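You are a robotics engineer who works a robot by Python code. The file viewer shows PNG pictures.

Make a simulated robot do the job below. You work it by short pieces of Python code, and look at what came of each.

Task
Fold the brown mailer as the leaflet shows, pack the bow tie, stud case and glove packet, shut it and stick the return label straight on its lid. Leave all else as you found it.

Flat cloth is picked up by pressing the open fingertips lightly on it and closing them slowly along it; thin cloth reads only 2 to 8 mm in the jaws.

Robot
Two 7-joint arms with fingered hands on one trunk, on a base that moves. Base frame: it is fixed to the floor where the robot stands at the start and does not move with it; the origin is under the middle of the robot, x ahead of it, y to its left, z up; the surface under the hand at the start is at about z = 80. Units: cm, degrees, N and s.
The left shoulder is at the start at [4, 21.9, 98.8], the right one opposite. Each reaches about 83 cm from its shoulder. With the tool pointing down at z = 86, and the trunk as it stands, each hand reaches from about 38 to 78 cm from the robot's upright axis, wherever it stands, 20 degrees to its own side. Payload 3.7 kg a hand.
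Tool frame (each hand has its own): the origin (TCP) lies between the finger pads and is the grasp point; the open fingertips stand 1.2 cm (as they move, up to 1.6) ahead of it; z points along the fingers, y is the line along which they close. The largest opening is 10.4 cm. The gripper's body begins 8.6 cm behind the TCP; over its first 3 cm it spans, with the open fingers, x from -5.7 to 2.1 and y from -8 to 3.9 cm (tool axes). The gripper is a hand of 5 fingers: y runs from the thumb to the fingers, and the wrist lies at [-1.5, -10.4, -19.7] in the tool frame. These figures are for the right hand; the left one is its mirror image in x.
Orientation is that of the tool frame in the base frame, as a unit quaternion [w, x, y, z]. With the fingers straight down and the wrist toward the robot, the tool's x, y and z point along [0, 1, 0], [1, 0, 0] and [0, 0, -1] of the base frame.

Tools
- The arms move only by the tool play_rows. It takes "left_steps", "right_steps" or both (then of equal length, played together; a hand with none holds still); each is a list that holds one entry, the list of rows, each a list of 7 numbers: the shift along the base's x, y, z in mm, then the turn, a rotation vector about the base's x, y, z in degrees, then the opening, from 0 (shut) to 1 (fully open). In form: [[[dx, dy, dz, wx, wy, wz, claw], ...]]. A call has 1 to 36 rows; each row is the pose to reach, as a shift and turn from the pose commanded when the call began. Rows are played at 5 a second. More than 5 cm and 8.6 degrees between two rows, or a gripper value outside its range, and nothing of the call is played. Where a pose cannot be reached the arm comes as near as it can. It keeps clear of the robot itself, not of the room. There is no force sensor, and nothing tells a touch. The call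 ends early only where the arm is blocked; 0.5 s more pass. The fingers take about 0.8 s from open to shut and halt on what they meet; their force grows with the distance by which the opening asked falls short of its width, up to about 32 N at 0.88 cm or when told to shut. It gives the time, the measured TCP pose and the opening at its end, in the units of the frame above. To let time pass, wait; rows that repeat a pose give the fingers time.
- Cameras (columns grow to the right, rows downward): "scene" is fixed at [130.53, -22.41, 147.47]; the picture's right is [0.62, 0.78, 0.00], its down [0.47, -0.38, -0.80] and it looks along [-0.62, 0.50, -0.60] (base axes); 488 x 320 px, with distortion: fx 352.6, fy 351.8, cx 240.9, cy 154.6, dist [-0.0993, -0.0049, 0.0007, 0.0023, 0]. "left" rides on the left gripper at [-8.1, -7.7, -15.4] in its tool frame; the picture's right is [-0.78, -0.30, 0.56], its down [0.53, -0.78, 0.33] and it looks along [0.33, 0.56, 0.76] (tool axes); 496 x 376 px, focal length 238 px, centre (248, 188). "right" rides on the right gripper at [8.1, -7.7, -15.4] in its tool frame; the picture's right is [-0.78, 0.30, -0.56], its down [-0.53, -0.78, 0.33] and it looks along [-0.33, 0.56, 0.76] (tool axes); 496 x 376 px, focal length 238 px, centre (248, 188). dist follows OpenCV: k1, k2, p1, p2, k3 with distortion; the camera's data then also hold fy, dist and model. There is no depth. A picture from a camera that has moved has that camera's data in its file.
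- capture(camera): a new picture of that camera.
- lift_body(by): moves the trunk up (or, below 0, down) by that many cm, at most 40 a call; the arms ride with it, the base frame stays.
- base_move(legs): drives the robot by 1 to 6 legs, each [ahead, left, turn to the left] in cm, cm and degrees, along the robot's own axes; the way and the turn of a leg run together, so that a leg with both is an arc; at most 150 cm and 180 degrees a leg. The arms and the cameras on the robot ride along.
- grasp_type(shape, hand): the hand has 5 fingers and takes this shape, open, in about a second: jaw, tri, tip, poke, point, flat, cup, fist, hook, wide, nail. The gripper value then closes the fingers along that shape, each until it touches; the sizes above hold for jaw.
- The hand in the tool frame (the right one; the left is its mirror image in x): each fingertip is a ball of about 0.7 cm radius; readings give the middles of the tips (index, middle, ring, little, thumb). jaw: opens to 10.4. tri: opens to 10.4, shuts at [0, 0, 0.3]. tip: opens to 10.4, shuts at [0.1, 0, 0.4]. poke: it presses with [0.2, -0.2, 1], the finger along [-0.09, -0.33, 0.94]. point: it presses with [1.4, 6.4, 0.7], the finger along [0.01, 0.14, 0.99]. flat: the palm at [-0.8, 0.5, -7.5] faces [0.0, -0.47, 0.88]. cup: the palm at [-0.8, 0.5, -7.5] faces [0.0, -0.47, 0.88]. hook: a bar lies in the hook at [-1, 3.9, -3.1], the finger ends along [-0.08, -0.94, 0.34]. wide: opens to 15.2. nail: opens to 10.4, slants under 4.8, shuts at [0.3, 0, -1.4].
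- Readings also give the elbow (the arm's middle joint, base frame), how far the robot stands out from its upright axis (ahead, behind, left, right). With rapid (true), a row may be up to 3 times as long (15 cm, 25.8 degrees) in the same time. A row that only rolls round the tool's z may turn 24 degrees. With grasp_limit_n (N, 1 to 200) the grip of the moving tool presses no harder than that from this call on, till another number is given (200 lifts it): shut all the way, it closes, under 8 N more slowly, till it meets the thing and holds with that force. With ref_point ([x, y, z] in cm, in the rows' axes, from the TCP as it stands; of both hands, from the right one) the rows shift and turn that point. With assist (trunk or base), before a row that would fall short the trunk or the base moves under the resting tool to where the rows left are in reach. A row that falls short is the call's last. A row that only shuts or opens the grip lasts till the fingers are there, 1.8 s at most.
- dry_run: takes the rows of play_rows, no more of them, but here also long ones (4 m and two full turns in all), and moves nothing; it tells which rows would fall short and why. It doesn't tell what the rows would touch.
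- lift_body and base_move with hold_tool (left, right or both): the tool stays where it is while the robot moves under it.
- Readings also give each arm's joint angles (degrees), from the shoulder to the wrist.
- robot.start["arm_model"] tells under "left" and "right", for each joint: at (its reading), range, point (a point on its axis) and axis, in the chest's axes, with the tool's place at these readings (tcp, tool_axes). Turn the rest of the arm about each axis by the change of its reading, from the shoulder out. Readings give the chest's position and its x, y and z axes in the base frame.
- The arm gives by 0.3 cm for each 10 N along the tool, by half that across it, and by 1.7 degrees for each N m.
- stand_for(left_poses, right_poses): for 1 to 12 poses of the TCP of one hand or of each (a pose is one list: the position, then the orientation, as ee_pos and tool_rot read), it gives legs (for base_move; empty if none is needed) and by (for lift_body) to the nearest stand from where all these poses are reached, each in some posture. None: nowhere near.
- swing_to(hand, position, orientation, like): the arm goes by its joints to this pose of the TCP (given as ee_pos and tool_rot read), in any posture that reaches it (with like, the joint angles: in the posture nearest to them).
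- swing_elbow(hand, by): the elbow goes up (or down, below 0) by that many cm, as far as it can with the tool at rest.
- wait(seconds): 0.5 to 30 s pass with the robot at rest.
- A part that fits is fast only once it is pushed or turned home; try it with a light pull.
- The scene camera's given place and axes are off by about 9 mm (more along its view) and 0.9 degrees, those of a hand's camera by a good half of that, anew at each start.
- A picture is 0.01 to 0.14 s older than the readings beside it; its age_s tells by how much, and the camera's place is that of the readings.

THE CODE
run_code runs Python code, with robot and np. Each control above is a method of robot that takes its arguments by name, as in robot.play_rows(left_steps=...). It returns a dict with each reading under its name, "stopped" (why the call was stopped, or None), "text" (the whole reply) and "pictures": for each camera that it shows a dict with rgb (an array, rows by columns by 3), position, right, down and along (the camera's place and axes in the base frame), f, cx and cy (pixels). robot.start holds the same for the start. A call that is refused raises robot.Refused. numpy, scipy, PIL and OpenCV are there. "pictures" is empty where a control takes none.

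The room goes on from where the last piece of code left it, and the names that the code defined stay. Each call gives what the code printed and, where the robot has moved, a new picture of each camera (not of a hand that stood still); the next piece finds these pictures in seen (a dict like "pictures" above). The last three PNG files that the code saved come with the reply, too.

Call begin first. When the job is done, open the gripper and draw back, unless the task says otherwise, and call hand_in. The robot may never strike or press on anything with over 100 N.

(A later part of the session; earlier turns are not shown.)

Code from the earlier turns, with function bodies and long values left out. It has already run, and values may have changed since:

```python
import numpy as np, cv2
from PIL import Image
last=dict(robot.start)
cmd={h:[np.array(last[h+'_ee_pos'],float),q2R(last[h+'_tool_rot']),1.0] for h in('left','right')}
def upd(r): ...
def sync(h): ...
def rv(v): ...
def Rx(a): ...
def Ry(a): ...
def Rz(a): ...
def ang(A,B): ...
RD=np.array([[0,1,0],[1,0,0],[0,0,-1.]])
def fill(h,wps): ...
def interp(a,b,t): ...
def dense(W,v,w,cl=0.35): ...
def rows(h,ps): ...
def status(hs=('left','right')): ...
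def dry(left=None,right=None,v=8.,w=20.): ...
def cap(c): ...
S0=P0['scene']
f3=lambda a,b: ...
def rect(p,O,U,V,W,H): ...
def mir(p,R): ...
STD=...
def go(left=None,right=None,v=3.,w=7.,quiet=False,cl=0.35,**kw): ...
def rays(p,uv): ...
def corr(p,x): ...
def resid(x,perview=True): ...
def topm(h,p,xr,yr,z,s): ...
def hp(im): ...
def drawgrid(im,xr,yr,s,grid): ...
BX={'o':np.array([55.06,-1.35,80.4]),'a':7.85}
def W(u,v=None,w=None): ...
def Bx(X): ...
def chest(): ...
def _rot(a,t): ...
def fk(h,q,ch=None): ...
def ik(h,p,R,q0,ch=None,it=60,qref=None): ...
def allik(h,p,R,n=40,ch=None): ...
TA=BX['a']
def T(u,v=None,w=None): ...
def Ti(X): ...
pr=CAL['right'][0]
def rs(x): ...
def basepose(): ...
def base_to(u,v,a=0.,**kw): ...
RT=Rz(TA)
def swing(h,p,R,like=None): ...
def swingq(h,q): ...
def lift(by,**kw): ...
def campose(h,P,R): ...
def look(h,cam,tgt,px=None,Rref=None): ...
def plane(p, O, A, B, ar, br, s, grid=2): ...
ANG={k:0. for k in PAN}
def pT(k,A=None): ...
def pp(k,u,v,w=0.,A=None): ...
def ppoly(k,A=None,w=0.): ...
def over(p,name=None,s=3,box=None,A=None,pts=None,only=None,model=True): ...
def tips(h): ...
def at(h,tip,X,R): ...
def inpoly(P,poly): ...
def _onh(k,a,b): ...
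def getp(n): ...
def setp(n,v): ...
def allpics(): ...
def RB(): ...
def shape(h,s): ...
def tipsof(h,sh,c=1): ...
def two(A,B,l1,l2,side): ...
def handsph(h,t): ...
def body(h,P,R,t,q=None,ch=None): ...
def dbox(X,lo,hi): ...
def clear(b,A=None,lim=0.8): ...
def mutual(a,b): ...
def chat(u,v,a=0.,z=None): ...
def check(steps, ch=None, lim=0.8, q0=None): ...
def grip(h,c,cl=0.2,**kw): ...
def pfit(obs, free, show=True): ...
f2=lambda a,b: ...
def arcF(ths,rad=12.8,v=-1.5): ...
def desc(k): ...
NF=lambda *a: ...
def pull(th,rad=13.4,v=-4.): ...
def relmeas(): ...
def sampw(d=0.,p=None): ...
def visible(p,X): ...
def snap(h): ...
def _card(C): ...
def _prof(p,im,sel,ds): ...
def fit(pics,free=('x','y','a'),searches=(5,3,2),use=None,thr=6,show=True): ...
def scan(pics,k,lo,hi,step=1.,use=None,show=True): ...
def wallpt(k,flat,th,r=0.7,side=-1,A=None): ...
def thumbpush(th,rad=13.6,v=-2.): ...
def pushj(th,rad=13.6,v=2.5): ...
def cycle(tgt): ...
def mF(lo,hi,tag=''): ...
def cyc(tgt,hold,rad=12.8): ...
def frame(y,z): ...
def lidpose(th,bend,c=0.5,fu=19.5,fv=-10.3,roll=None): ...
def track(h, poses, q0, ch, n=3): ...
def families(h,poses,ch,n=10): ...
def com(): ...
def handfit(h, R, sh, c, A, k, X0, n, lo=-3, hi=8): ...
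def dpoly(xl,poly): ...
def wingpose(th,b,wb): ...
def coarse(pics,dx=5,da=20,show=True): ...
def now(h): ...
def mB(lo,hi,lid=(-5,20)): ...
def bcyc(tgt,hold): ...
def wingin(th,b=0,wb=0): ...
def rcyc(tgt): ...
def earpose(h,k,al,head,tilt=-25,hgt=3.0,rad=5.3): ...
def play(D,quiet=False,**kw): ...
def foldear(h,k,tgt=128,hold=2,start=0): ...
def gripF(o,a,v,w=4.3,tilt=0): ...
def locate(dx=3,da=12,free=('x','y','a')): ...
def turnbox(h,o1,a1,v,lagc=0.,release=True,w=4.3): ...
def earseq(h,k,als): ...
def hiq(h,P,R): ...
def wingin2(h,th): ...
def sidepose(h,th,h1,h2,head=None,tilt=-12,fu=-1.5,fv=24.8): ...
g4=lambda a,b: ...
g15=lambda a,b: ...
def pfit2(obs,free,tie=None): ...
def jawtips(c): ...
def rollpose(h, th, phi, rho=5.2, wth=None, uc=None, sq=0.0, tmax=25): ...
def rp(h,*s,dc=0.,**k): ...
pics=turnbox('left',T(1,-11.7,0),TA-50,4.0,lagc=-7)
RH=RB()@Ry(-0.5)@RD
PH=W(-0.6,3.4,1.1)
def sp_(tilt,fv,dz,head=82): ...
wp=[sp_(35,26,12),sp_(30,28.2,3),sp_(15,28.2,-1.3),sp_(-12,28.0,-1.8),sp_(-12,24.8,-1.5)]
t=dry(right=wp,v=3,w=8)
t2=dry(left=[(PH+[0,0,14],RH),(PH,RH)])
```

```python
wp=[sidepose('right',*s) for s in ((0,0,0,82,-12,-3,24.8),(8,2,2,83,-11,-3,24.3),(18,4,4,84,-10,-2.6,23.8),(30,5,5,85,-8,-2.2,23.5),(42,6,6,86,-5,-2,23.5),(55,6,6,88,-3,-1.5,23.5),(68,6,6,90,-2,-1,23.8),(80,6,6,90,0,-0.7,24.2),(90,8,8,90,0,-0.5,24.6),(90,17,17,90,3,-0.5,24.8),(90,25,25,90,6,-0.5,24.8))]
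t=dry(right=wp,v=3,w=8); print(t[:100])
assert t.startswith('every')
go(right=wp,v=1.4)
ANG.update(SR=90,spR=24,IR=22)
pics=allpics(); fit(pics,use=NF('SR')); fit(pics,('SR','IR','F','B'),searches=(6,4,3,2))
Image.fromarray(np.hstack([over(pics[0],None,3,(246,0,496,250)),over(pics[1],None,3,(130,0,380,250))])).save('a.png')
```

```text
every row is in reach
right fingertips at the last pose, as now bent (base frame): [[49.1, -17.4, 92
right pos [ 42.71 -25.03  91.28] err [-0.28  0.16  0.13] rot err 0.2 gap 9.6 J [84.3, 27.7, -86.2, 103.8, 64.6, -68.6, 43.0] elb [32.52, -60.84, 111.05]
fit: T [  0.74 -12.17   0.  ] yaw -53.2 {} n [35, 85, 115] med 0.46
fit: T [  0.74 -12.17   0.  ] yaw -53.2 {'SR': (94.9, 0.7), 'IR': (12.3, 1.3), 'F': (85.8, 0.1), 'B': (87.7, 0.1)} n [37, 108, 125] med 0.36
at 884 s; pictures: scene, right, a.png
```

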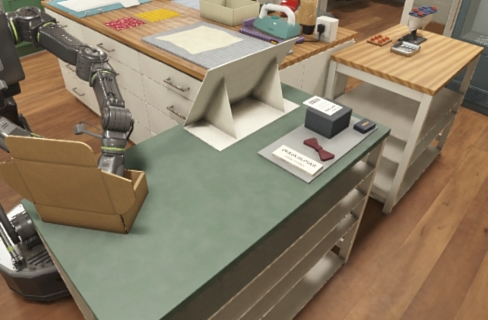

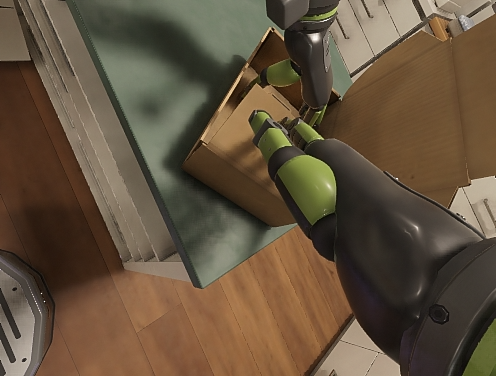

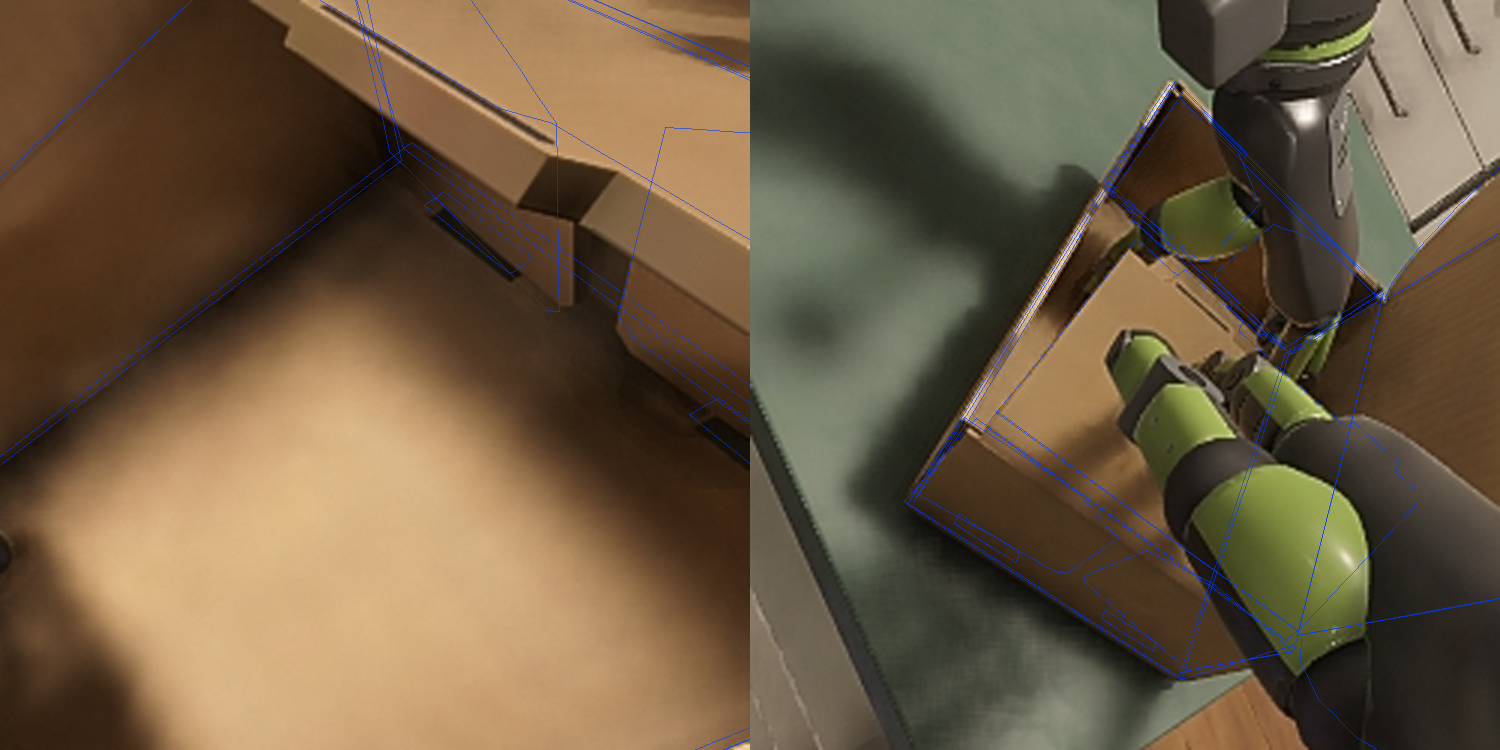

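```python
upd(robot.wait(seconds=30)); upd(robot.wait(seconds=20))
wp=[sidepose('right',*s) for s in ((90,33,33,90,10,-0.5,24.8),(90,41,41,90,14,-0.5,24.8),(90,49,49,90,18,-0.5,24.8),(90,55,55,90,24,-0.5,25.0),(90,62,62,90,30,-0.5,25.1))]
t=dry(right=wp,v=3,w=8); assert t.startswith('every'),t
go(right=wp,v=0.9)
ANG.update(SR=90,spR=60,IR=56)
pics=allpics(); fit(pics,use=NF('SR')); scan(pics[:1],'IR',35,75,1)
I1=over(pics[0],None,1.5)
upd(robot.wait(seconds=30)); upd(robot.wait(seconds=15))
go(right=[(cmd['right'][0]+[0,0,4],None),(cmd['right'][0]+RB()@[0,-4,11],None)],v=1.2,quiet=True)
ANG.update(SR=71,spR=46,IR=45)
pics=allpics(); fit(pics,('SR','IR'),searches=(8,6,4,3,2))
Image.fromarray(np.hstack([I1,over(pics[1],None,1.5)])).save('a.png')
```

```text
right pos [ 44.64 -23.35  89.03] err [-0.08  0.22  0.17] rot err 0.2 gap 9.6 J [85.7, 9.0, -87.6, 70.3, 82.5, -83.5, 24.6] elb [33.73, -50.79, 111.73]
fit: T [  0.78 -12.11   0.  ] yaw -53.1 {} n [19, 36, 111] med 0.48
scan IR 54.0 per cam [54.] contrast 2.2
fit: T [  0.78 -12.11   0.  ] yaw -53.1 {'SR': (69.5, 0.6), 'IR': (46.8, 1.4)} n [34, 60, 125] med 0.50
at 983 s; pictures: scene, right, a.png
```

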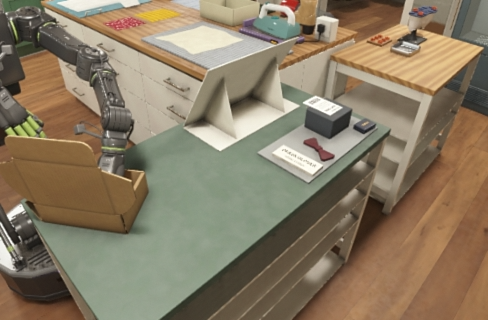

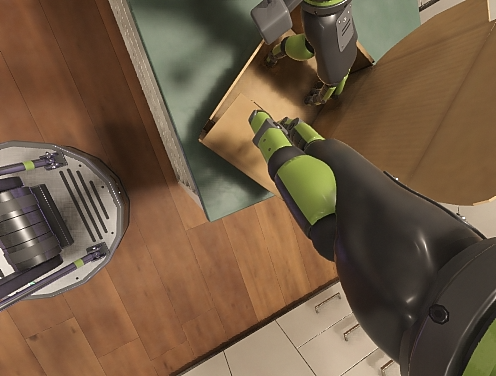

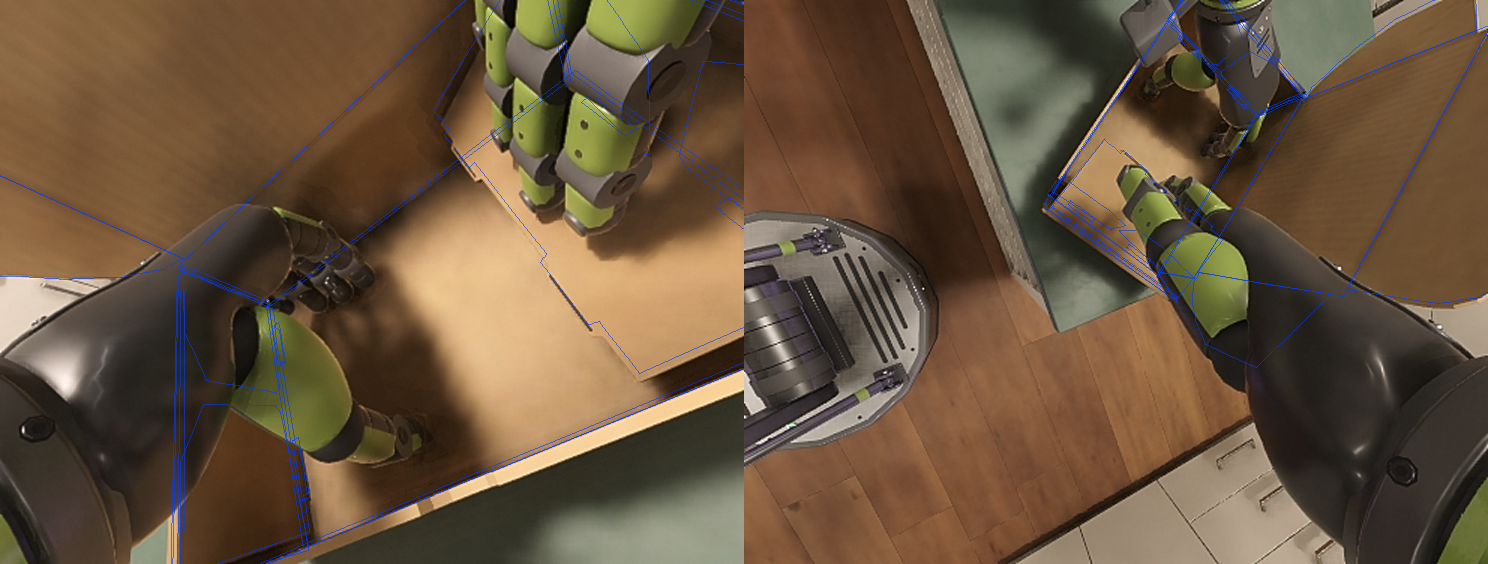

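```python
go(right=[(cmd['right'][0]+RB()@[0,-4,3],None)],quiet=True)
shape('right','jaw'); grip('right',0.8)
P,R,c=rp('right',71,88,5.2,5.4); R=RB()@Rz(90)@Ry(-30)@RD; P=P+RB()@[0,-0.3,0.9]
b=body('right',P,R,last['right_fingertips']); print(clear(b,lim=2))
go(right=[(P+[0,0,7],R,0.8),(P,R,0.8)],v=2,quiet=True)
wp=[rp('right',*s) for s in ((77,95,5.2,5.4),(84,100,5.2,5.4),(89,108,5.2,5.2),(89,120,5.2,4.9),(89,130,5.2,4.6),(89,140,5.1,4.2),(89,150,5.0,3.8),(89,158,4.9,3.5))]
go(right=wp,v=0.7,w=4,cl=0.06,grasp_limit_n=200)
print(Bx(tips('right')).round(2).tolist())
ANG.update(SR=90,spR=80,IR=80); pics=allpics(); fit(pics,use=NF('SR'))
Image.fromarray(np.hstack([over(pics[0],None,3,(246,0,496,250),model=False),over(pics[1],None,3,(100,50,350,300),model=False)])).save('a.png')
```

```text
{'SR': ('th2', 1.6), 'spR': ('th2', 1.6), 'IR': ('idx2', 0.6)}
right pos [ 49.16 -19.77  84.03] err [-0.08  0.25  0.21] rot err 0.1 gap 3.03 J [79.3, 14.1, -90.9, 77.2, 65.0, -58.0, 32.0] elb [33.45, -53.43, 108.25]
[[-1.89, -8.46, 2.99], [-0.08, -8.26, 2.96], [1.47, -8.26, 3.32], [3.1, -8.31, 4.57], [-1.28, -12.26, 3.68]]
fit: T [  1.32 -11.8    0.  ] yaw -52.8 {} n [21, 69, 121] med 0.42
at 995 s; pictures: scene, right, a.png
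```

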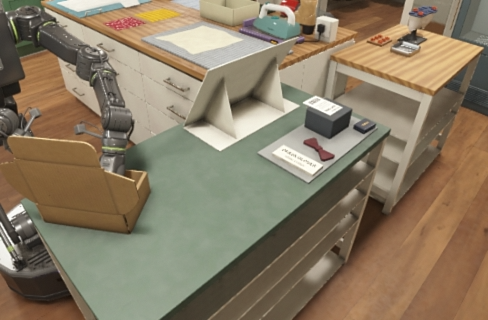

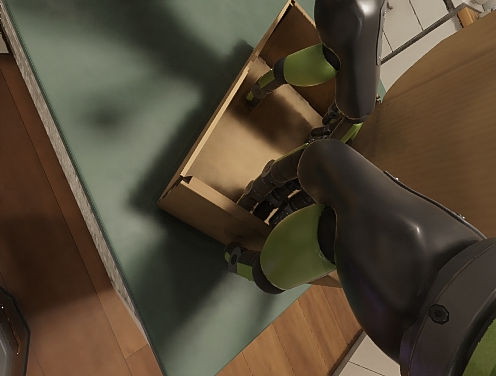

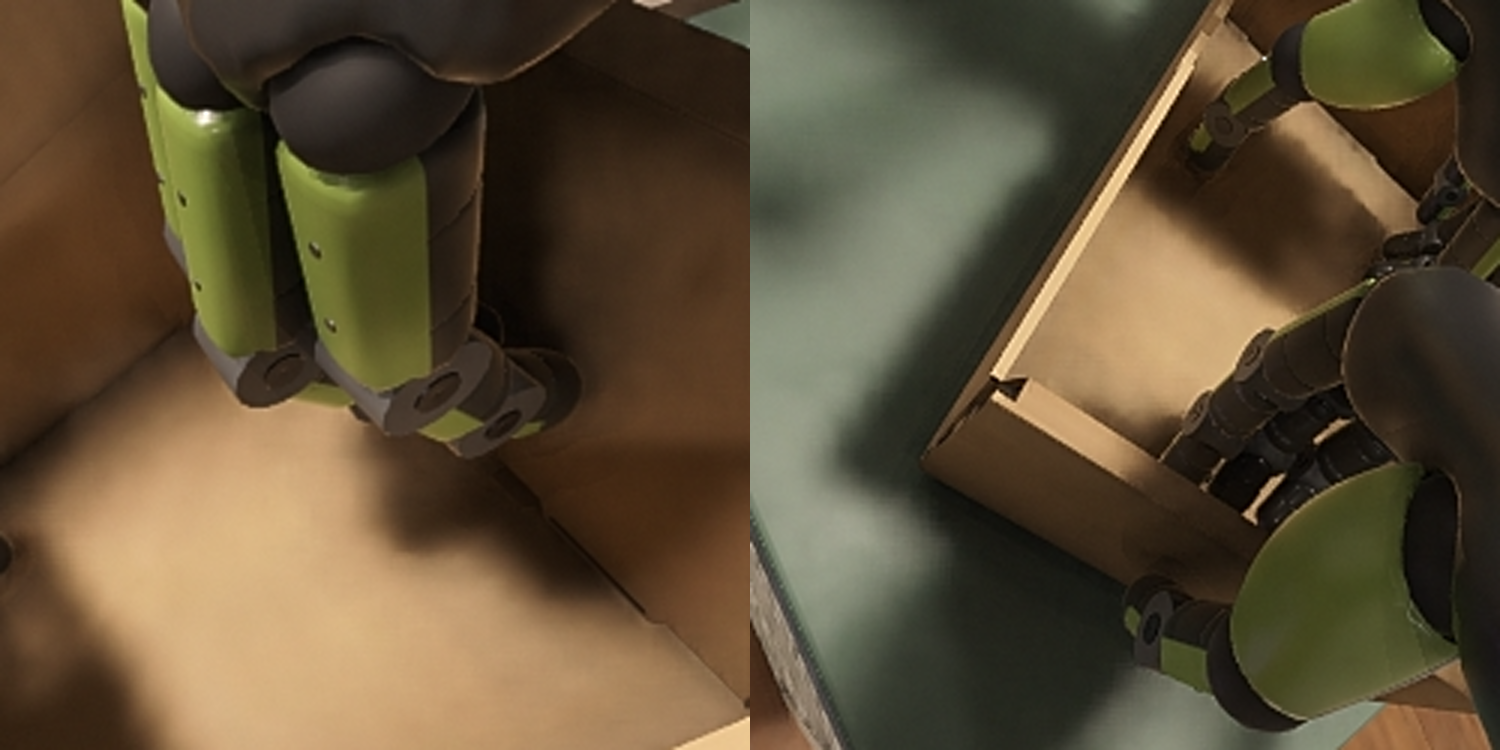

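```python
wp=[rp('right',*s) for s in ((90,166,4.8,3.3),(90,173,4.7,3.1),(90,180,4.6,2.9))]
z0=cmd['right'][0][2]
wp=[(np.r_[P[:2],z0-0.2],R,c) for P,R,c in wp]; wp.append((None,None,0)); wp.append((None,None,0))
go(right=wp,v=0.5,w=4,cl=0.04); print(Bx(tips('right')).round(2).tolist())
for dz in (0.4,0.4):
    if last['right_finger_gap']<1.4: break
    go(right=[(cmd['right'][0]+[0,0,dz],None,0)]*2,v=0.3); print(Bx(tips('right')).round(2).tolist())
p1=snap('left')
if last['right_finger_gap']<1.5:
    go(right=[(cmd['right'][0]+[0,0,-0.6],None,0)],v=0.3); upd(robot.wait(seconds=2))
    grip('right',0.4,cl=0.05); go(right=[(cmd['right'][0]+[0,0,11],None)],quiet=True)
ANG.update(SR=90,spR=90,IR=90,eFR=90,eBR=90); pics=allpics()
Image.fromarray(np.hstack([over(p,None,3,(246,0,496,250),model=False) for p in(p1,pics[0])])).save('a.png')
```

```text
right pos [ 48.99 -20.    83.92] err [-0.2   0.24  0.3 ] rot err 0.4 gap 2.16 J [79.8, 11.4, -90.5, 72.4, 69.5, -61.4, 27.7] elb [33.38, -52.08, 108.35]
[[-1.83, -9.76, 2.78], [-0.04, -9.54, 2.86], [1.48, -9.73, 3.18], [2.92, -9.49, 4.39], [-1.35, -12.82, 3.59]]
right pos [ 48.95 -20.28  83.88] err [-0.24 -0.04 -0.14] rot err 0.3 gap 1.41 J [79.8, 11.6, -90.6, 72.6, 69.7, -62.1, 27.8] elb [32.99, -52.11, 108.61]
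[[-1.75, -10.63, 2.96], [-0.01, -10.51, 3.02], [1.64, -10.39, 3.3], [3.11, -10.13, 4.31], [-1.17, -12.34, 3.64]]
right pos [ 48.94 -20.22  84.27] err [-0.25  0.02 -0.15] rot err 0.2 gap 1.23 J [80.2, 11.7, -90.2, 72.8, 69.9, -62.4, 27.7] elb [33.18, -52.13, 108.48]
[[-1.72, -10.56, 3.45], [-0.09, -10.36, 3.47], [1.59, -10.35, 3.69], [3.06, -10.09, 4.69], [-1.22, -12.31, 4.03]]
right pos [ 49.01 -20.23  83.89] err [-0.18  0.01  0.07] rot err 0.0 gap 1.17 J [79.7, 11.8, -90.3, 72.8, 69.5, -62.0, 27.8] elb [33.43, -51.99, 108.69]
at 1006 s; pictures: scene, right, a.png
```

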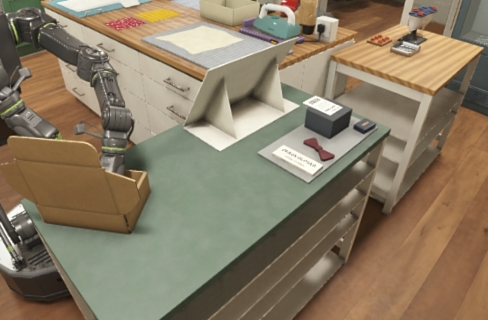

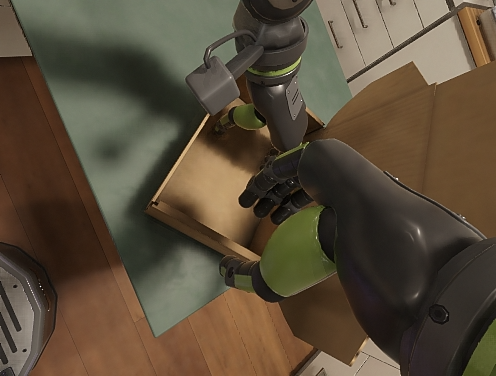

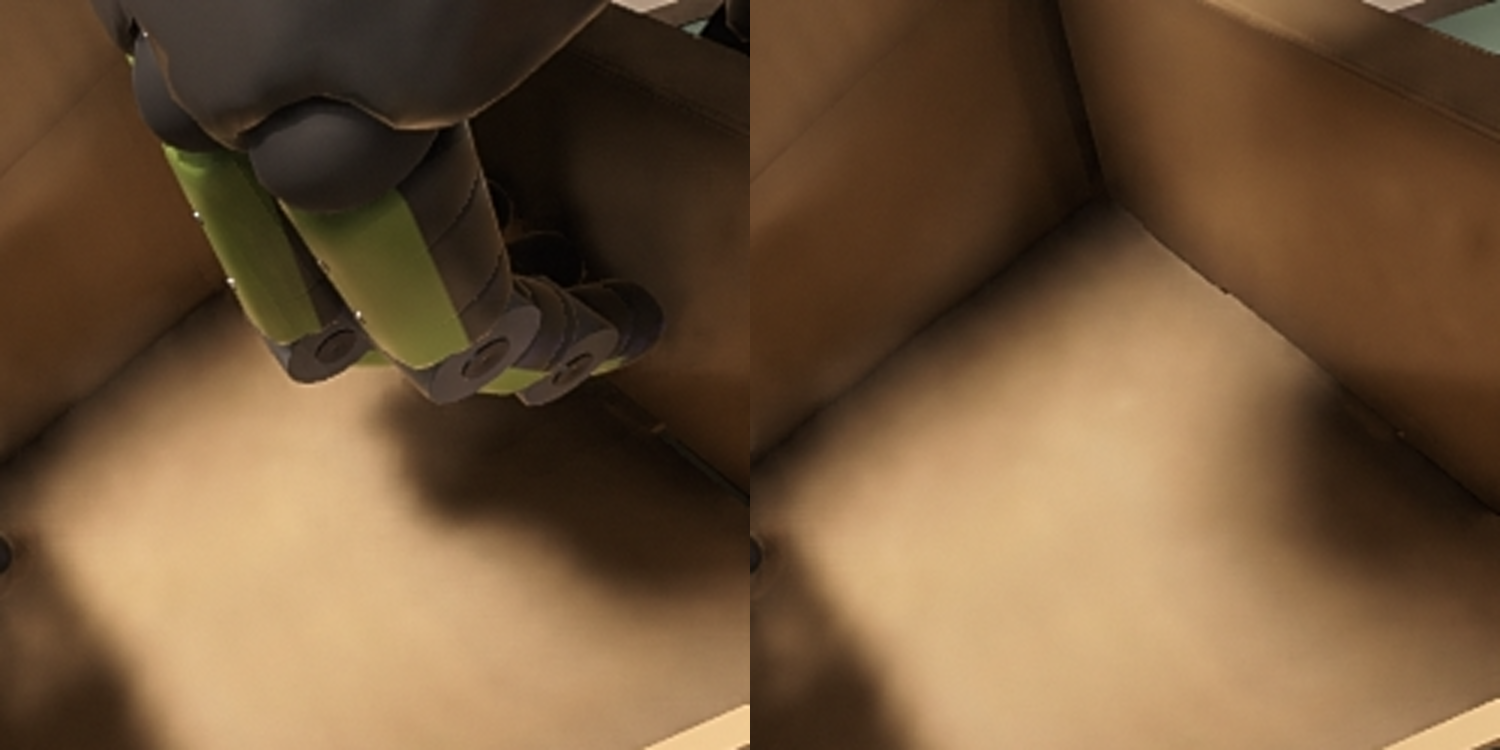

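```python
go(right=[(cmd['right'][0]+RB()@[-2,-8,6],None),(T(-22,-45,32),RT@Rz(0)@Ry(-25)@RD)],quiet=True)
go(left=[(cmd['left'][0]+[0,0,13],None),(cmd['left'][0]+RB()@[-8,0,22],None)],v=2,quiet=True); sync('left')
pics=locate(2,6,('x','y','a','F','B','lid'))
go(left=[(T(-22,-2,36),RT@Rz(-10)@Ry(-35)@RD)],right=[(T(-22,-42,36),RT@Rz(10)@Ry(-35)@RD)],quiet=True)
base_to(-66,-62)
pr=snap('right'); pl=snap('left')
print(Ti(S0['position']),last['stands out'])
def tmap(p,ur,vr,w,s,grid=10):
    I=plane(p,T(0,0,w),-RT[:,1],-RT[:,0],(-vr[1],-vr[0]),(-ur[1],-ur[0]),s,grid); return I
Image.fromarray(np.hstack([tmap(p,(-40,170),(-150,60),-80.4,3.5,20) for p in(pl,pr)])).save('a.png')
Image.fromarray(np.hstack([over(p,None,1.5,pts=[S0['position']],model=False) for p in(pl,pr)])).save('b.png')
```

```text
fit: T [  1.23 -11.4    0.  ] yaw -50.1 {'F': (86.7, 0.6), 'B': (88.9, 1.0), 'lid': (-2.5, 1.3)} n [127, 75, 101] med 0.49
NOTE {'right hand out of reach, approached as far as the arm can': 'row 4 (row 4: joint 4 at its end (1 is at the shoulder); short by 0.5 cm and 2.0 degrees)'}
STOPPED None chunk 0 of 9
left pos [ 44.77  -5.33 108.81] err [-0.22  0.01 -0.07] rot err 0.5 gap 7.39 J [88.2, 58.7, -66.8, 110.4, 77.8, -61.0, 18.2] elb [10.54, 19.73, 115.08]
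right pos [ 39.21 -47.8  113.95] err [-0.02 -0.19 -0.23] rot err 1.9 gap 4.13 J [104.0, 73.9, -69.6, 143.8, 59.9, -80.9, 67.8] elb [16.19, -80.14, 117.67]
Traceback (most recent call last):
  File "code111", line 5, in <module>
    go(left=[(T(-22,-2,36),RT@Rz(-10)@Ry(-35)@RD)],right=[(T(-22,-42,36),RT@Rz(10)@Ry(-35)@RD)],quiet=True)
    ~~^^^^^^^^^^^^^^^^^^^^^^^^^^^^^^^^^^^^^^^^^^^^^^^^^^^^^^^^^^^^^^^^^^^^^^^^^^^^^^^^^^^^^^^^^^^^^^^^^^^^^
  File "code10", line 6, in go
    D=dense(W,v,w,cl); return play(D,quiet,**kw)
                              ~~~~^^^^^^^^^^^^^^
  File "code84", line 5, in play
    if not _play(D,quiet,**kw): raise RuntimeError('move fell short or was stopped')
                                ^^^^^^^^^^^^^^^^^^^^^^^^^^^^^^^^^^^^^^^^^^^^^^^^^^^^
RuntimeError: move fell short or was stopped
at 1016 s; pictures: scene, right, left
```

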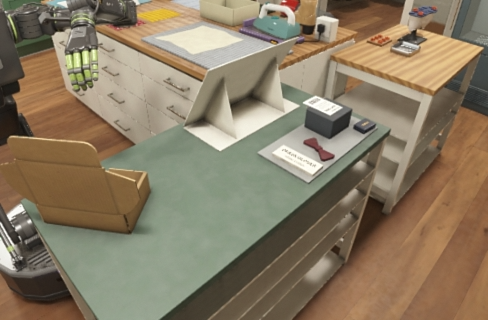

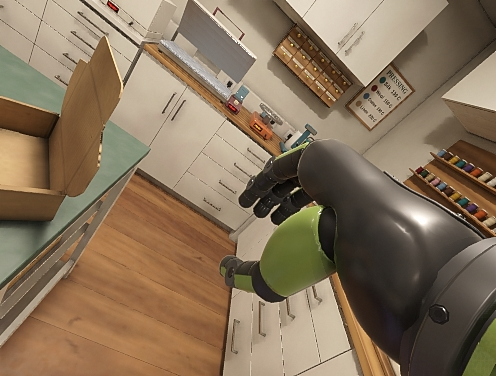

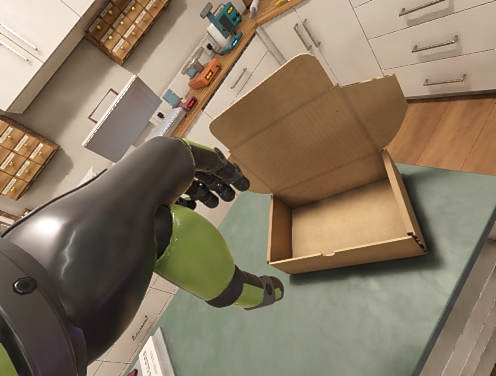

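```python
def rob(x,y,z):
    X,Y,hd=basepose(); return np.array([X,Y,0])+Rz(hd)@[x,y,0]+[0,0,z]
def RRb(): return Rz(basepose()[2])
def park(z=114,x=48): go(left=[(rob(x,14,z),RRb()@Rz(-15)@Ry(-18)@RD)],right=[(rob(x,-14,z),RRb()@Rz(15)@Ry(-18)@RD)],quiet=True)
park()
base_to(-66,-66)
pr=snap('right'); pl=snap('left')
print(Ti(S0['position']),last['stands out'])
def tmap(p,ur,vr,w,s,grid=10):
    return plane(p,T(0,0,w),-RT[:,1],-RT[:,0],(-vr[1],-vr[0]),(-ur[1],-ur[0]),s,grid)
Image.fromarray(np.hstack([tmap(p,(-40,170),(-150,60),-80.4,3.5,20) for p in(pl,pr)])).save('a.png')
Image.fromarray(np.hstack([over(p,None,1.5,pts=[S0['position']],model=False) for p in(pl,pr)])).save('b.png')
```

```text
base [-65.8 -66.4   0. ] 0.2 None {}
[ 71.88639568 -31.17034835  67.07      ] [54.3, 35.0, 52.9, 52.8]
at 1021 s; pictures: scene, right, left, a.png, b.png
```

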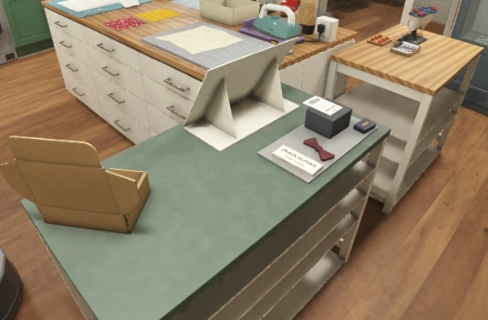

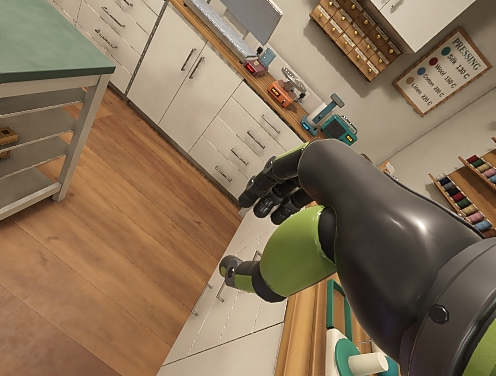

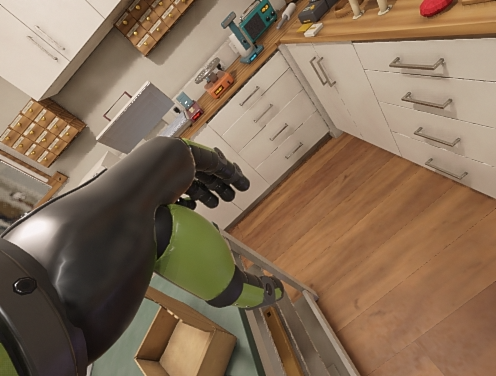

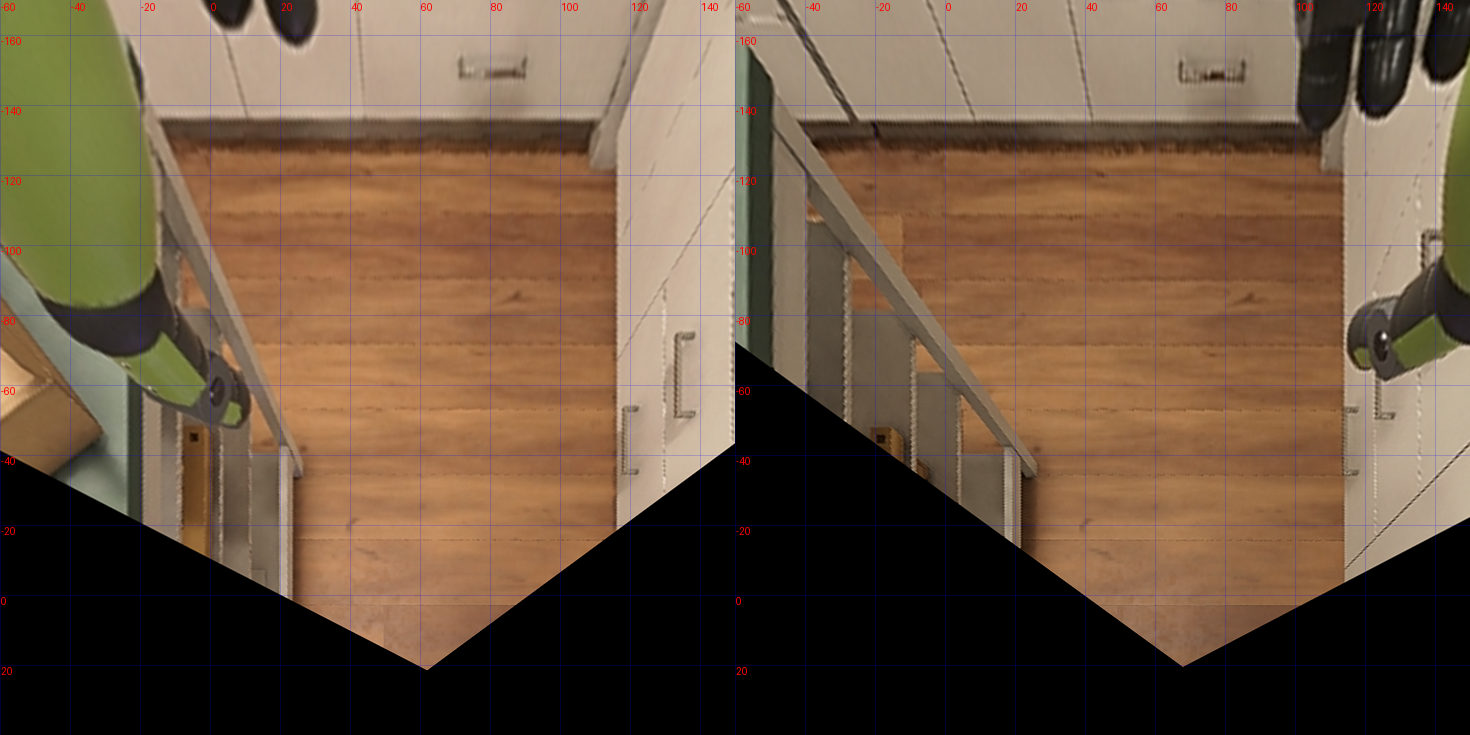

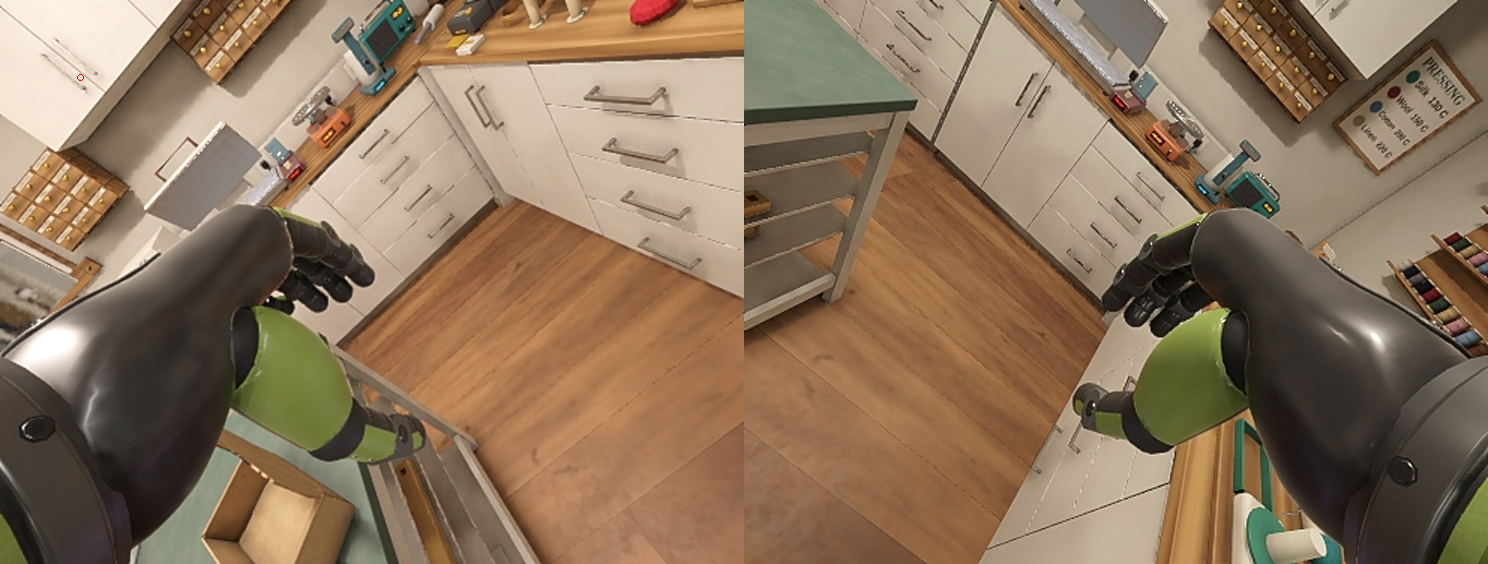

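```python
park(120,48)
def drive(legs):
    r=upd(robot.base_move(legs=[[float(a) for a in l] for l in legs]))
    for h in cmd: sync(h)
    x,y,hd=basepose(); print('base',Ti([x,y,80.4]).round(1),round((hd-TA+180)%360-180,1),r['stopped'],{k:v for k,v in r.items() if k not in STD},last['stands out']); assert not r['stopped']
def base_to(u,v,a=0.,first='move',**kw):
    x,y,hd=basepose(); X=T(u,v,0); da=(TA+a-hd+180)%360-180
    d=Rz(-(hd+(da if first=='turn' else 0)))@np.array([X[0]-x,X[1]-y,0]); mv=[[d[0],d[1],0.]] if np.hypot(d[0],d[1])>0.3 else []; tn=[[0,0,da]] if abs(da)>0.3 else []
    if mv or tn: drive(mv+tn if first=='move' else tn+mv)
base_to(-62,-63,90)
base_to(0,-64,90)
base_to(58,-64,90)
```

```text
base [-62.3 -62.4   0. ] 89.2 None {} [54.5, 34.9, 51.5, 51.9]
base [  0.  -64.6   0. ] 90.4 None {} [54.5, 34.9, 51.4, 51.9]
base [ 58.5 -64.2   0. ] 89.6 None {} [54.5, 34.9, 51.6, 51.7]
at 1035 s; pictures: scene, right, left
```

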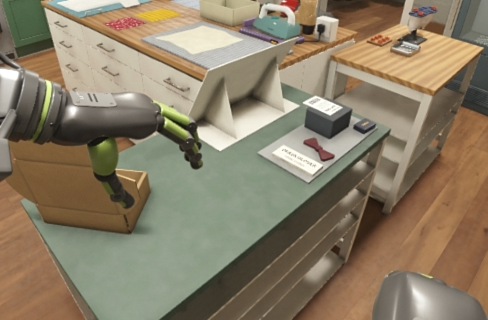

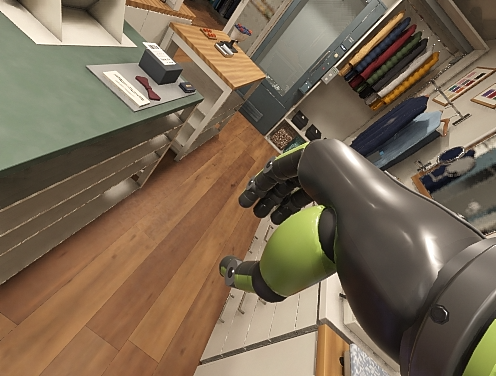

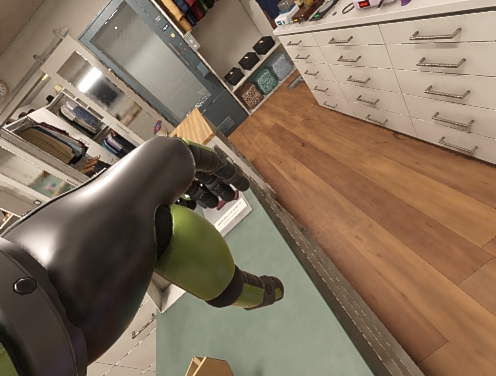

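```python
pl=snap('left'); tmap(pl,(20,170),(-20,200),-80.4,4,20).save('a.png')
base_to(62,-57,180)
base_to(74,-38,180)
base_to(73,-8,180)
```

```text
base [ 62.1 -56.5   0. ] 179.4 None {} [54.5, 34.9, 51.5, 51.8]
base [ 73.9 -37.6   0. ] 179.8 None {} [54.6, 34.9, 51.5, 51.8]
base [72.9 -9.   0. ] 179.9 None {} [54.5, 34.9, 51.4, 51.9]
at 1045 s; pictures: scene, right, left, a.png
```

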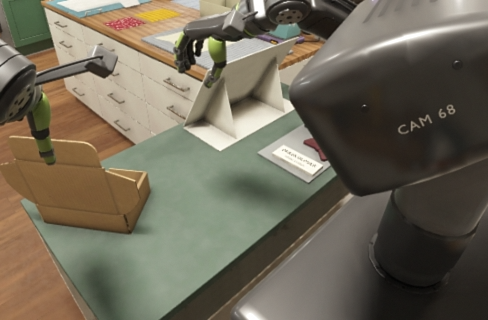

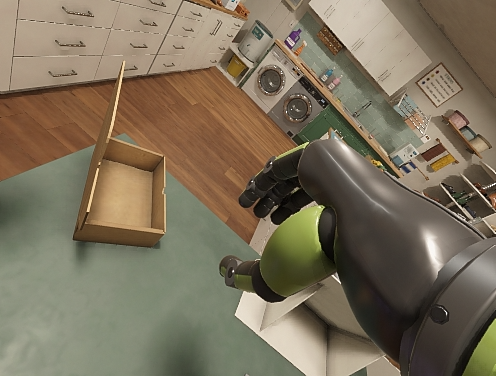

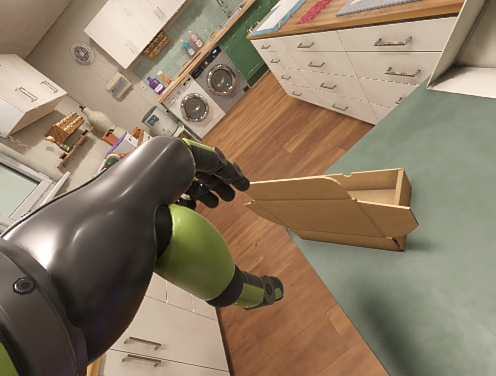

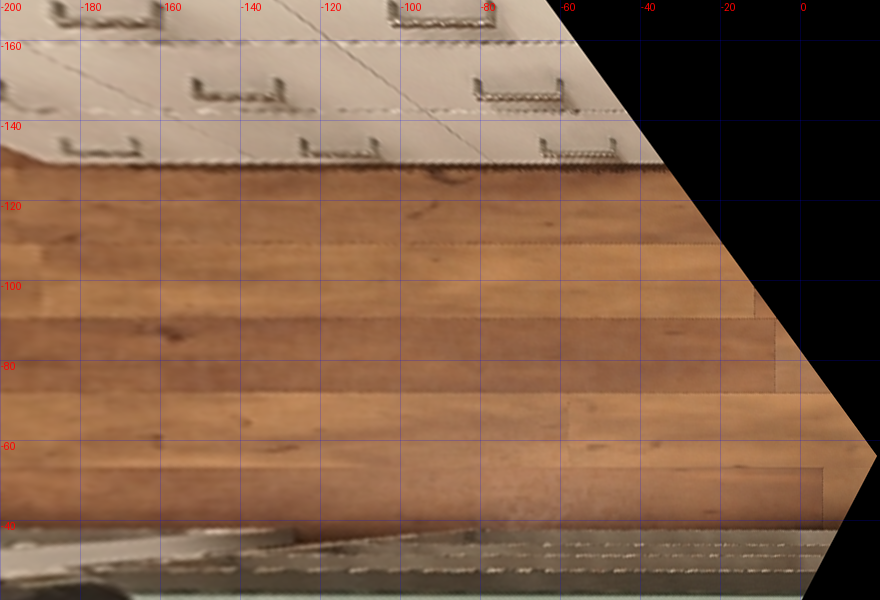

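```python
park(118,46)
base_to(71,14,180)
pics=allpics(); fit(pics[:2]); fit(pics[2:]); fit(pics[:2])
def gripS(o,a,u=-1.5,w=4.3,g=1): return o+Rz(a)@[u,g*11.5,w], Rz(a-g*90)@RD
o0,a0=BX['o'].copy(),BX['a']; o1,a1=T(12,6,0),TA-150
path=[gripS(o0+(o1-o0)*t,a0+(a1-a0)*t) for t in np.linspace(0,1,15)]
print(dry(left=[(path[0][0]+[0,0,12],path[0][1])]+path,v=20,w=30)[:400])
for t in (0,0.5,1):
    BX['o'],BX['a']=o0+(o1-o0)*t,a0+(a1-a0)*t; P,R=gripS(BX['o'],BX['a']); q=hiq('left',P,R); print(q.round(),clear(body('left',P,R,tipsof('left','jaw',0.3),q),lim=3))
BX['o'],BX['a']=o0,a0
```

```text
base [71.2 14.2  0. ] 179.6 None {} [52.4, 35.0, 52.7, 52.3]
fit: T [  1.58 -11.53   0.  ] yaw -52.7 {} n [117, 141] med 0.60
fit: T [  1.56 -11.83   0.  ] yaw -53.1 {} n [58] med 0.16
fit: T [  1.77 -11.62   0.  ] yaw -53.3 {} n [127, 132] med 0.50
every row is in reach
left fingertips at the last pose, as now bent (base frame): [[72.1, 1.9, 84.4], [70.8, 0.8, 84.4], [69.4, -0.2, 84.8], [68.1, -1.0, 86.2], [77.1, -5.6, 84.5]]
[ 76.  28. -89.  79.  42. -83.  94.] {'eFL': ('mid2', 1.2), 'eBL': ('ring2', 1.3), 'SL': ('th2', 1.0), 'spL': ('lit2', 1.4), 'IL': ('mid2', 0.9)}
[ 72.  50. -87. 106.  46. -58.  55.] {'eFL': ('mid2', 1.2), 'eBL': ('ring2', 1.3), 'SL': ('th2', 1.0), 'spL': ('lit2', 1.4), 'IL': ('mid2', 0.9)}
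[ 71.  50. -83.  91.  93. -48. -26.] {'eFL': ('mid2', 1.2), 'eBL': ('ring2', 1.3), 'SL': ('th2', 1.0), 'spL': ('lit2', 1.4), 'IL': ('mid2', 0.9)}
at 1049 s; pictures: scene, right, left
```

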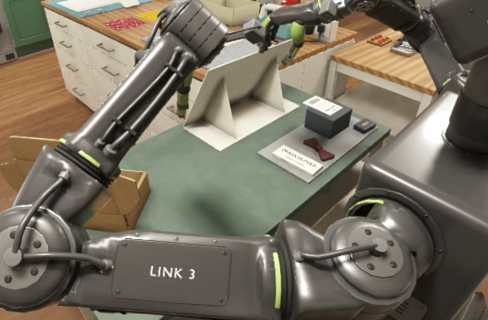

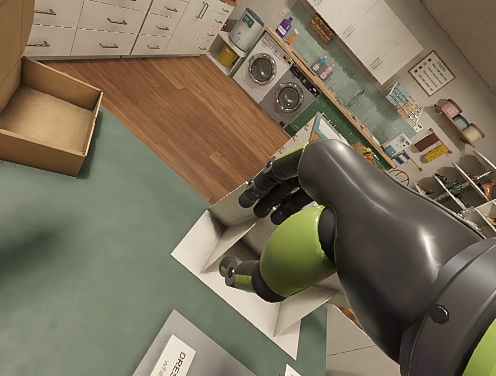

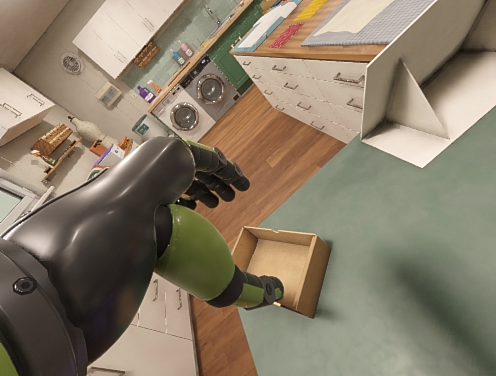

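```python
import inspect
status()
print(BX, ANG)
print(len(path), path[0], path[-1])
```

```text
left pos [ 79.81   2.02 117.97] err [0. 0. 0.] rot err 0.0 gap 7.39 J [100.8, 51.1, -61.9, 123.1, 69.9, -86.4, 55.0] elb [105.16, -25.71, 120.24]
right pos [ 75.89  29.73 118.05] err [0. 0. 0.] rot err 0.0 gap 4.13 J [106.0, 50.6, -68.4, 123.3, 70.2, -83.7, 58.2] elb [93.1, 64.14, 121.99]
{'o': array([ 58.3984169, -12.6153484,  80.4      ]), 'a': np.float64(-45.46487803409604)} {'base': 0.0, 'F': np.float64(86.72673168068395), 'B': np.float64(88.85982093863709), 'lid': np.float64(-2.4667775278450117), 'tuck': 0, 'eFL': 90, 'eBL': 90, 'SL': 90, 'spL': 90, 'IL': 90, 'wL': np.float64(1.9842542062220796), 'eFR': 90, 'eBR': 90, 'SR': 90, 'spR': 90, 'IR': 90, 'wR': np.float64(2.371577301559537)}
15 (array([65.54383499, -3.48063437, 84.7       ]), array([[ 0.70134635, -0.71282066,  0.        ],
       [-0.71282066, -0.70134635,  0.        ],
       [ 0.        ,  0.        , -1.        ]])) (array([74.3688556 , -1.92749822, 84.7       ]), array([[-0.78961985, -0.61359636,  0.        ],
       [-0.61359636,  0.78961985,  0.        ],
       [ 0.        ,  0.        , -1.        ]]))
at 1049 s; pictures: none, as the robot has not moved
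```

```python
g0=path[0]
go(left=[(g0[0]+[0,0,12],g0[1],0.4)],quiet=True)
go(left=[(g0[0]+[0,0,5],g0[1],0.4)],v=2,quiet=True)
p=snap('left'); over(p,'a.png',2,pts=tips('left'))
status()
```

```text
left pos [65.54 -3.39 89.55] err [-0.    0.09 -0.15] rot err 0.2 gap 4.23 J [77.9, 28.3, -82.3, 82.0, 42.3, -90.1, 89.4] elb [96.55, -16.54, 109.82]
right pos [ 75.87  29.72 118.04] err [-0.02 -0.01 -0.01] rot err 0.1 gap 4.13 J [106.0, 50.6, -68.4, 123.5, 70.1, -83.7, 58.4] elb [93.17, 64.09, 121.93]
at 1052 s; pictures: scene, left, a.png
```

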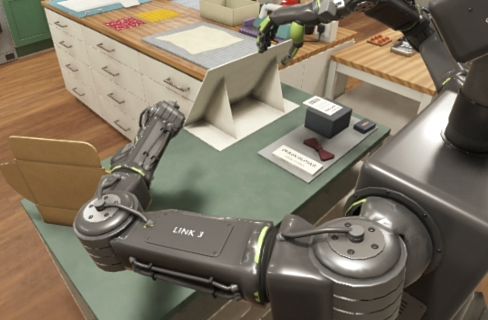

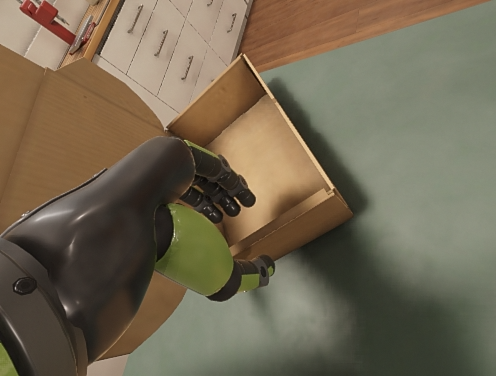

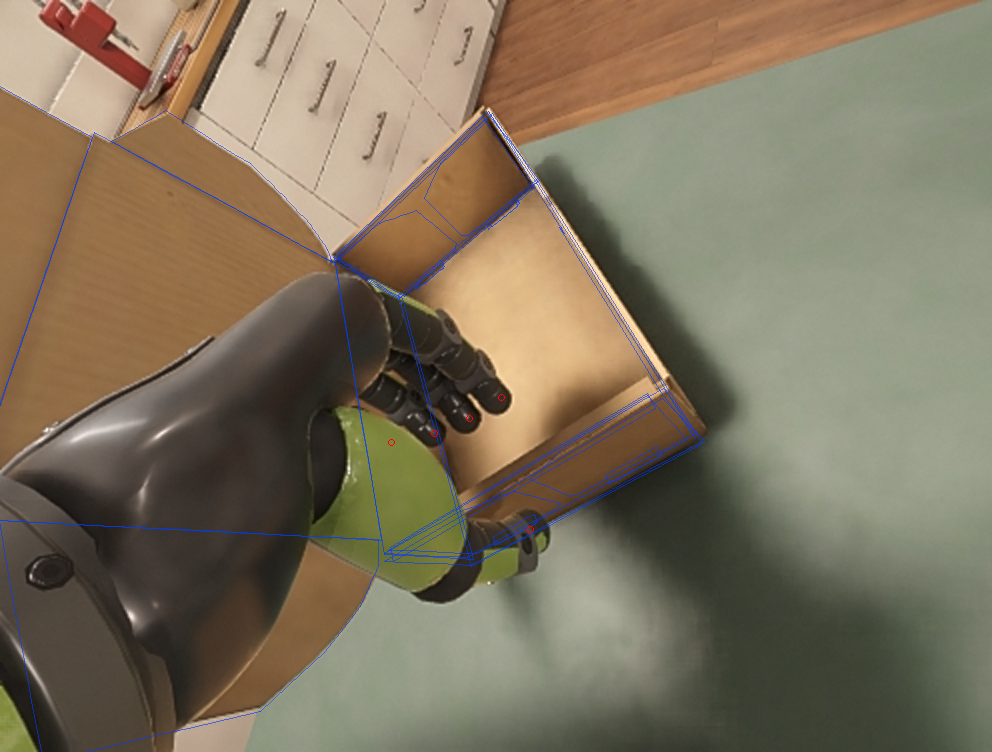

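```python
go(left=[g0],v=1.5,quiet=True)
grip('left',0,cl=0.08,grasp_limit_n=25); print('gap',last['left_finger_gap'])
go(left=path[1:],v=1,w=3.5,quiet=True)
o1=T(12,6,0); a1=TA-150
BX['o'],BX['a']=np.array(o1,float),a1
pics=locate(4,15)
over(pics[0],'a.png',2); over(pics[2],'b.png',2)
status()
```

```text
gap 0.89
fit: T [10.15  4.5   0.  ] yaw -136.8 {} n [115, 135, 204] med 0.48
left pos [74.36 -1.98 84.82] err [-0.01 -0.05  0.12] rot err 0.6 gap 0.74 J [75.1, 50.7, -88.8, 91.3, 96.1, -45.1, -26.1] elb [105.02, -25.57, 110.24]
right pos [ 76.09  29.65 118.  ] err [ 0.2  -0.08 -0.05] rot err 0.2 gap 4.13 J [105.9, 50.6, -68.5, 123.5, 70.0, -83.7, 58.4] elb [93.05, 64.01, 122.24]
at 1062 s; pictures: scene, left, a.png, b.png
```

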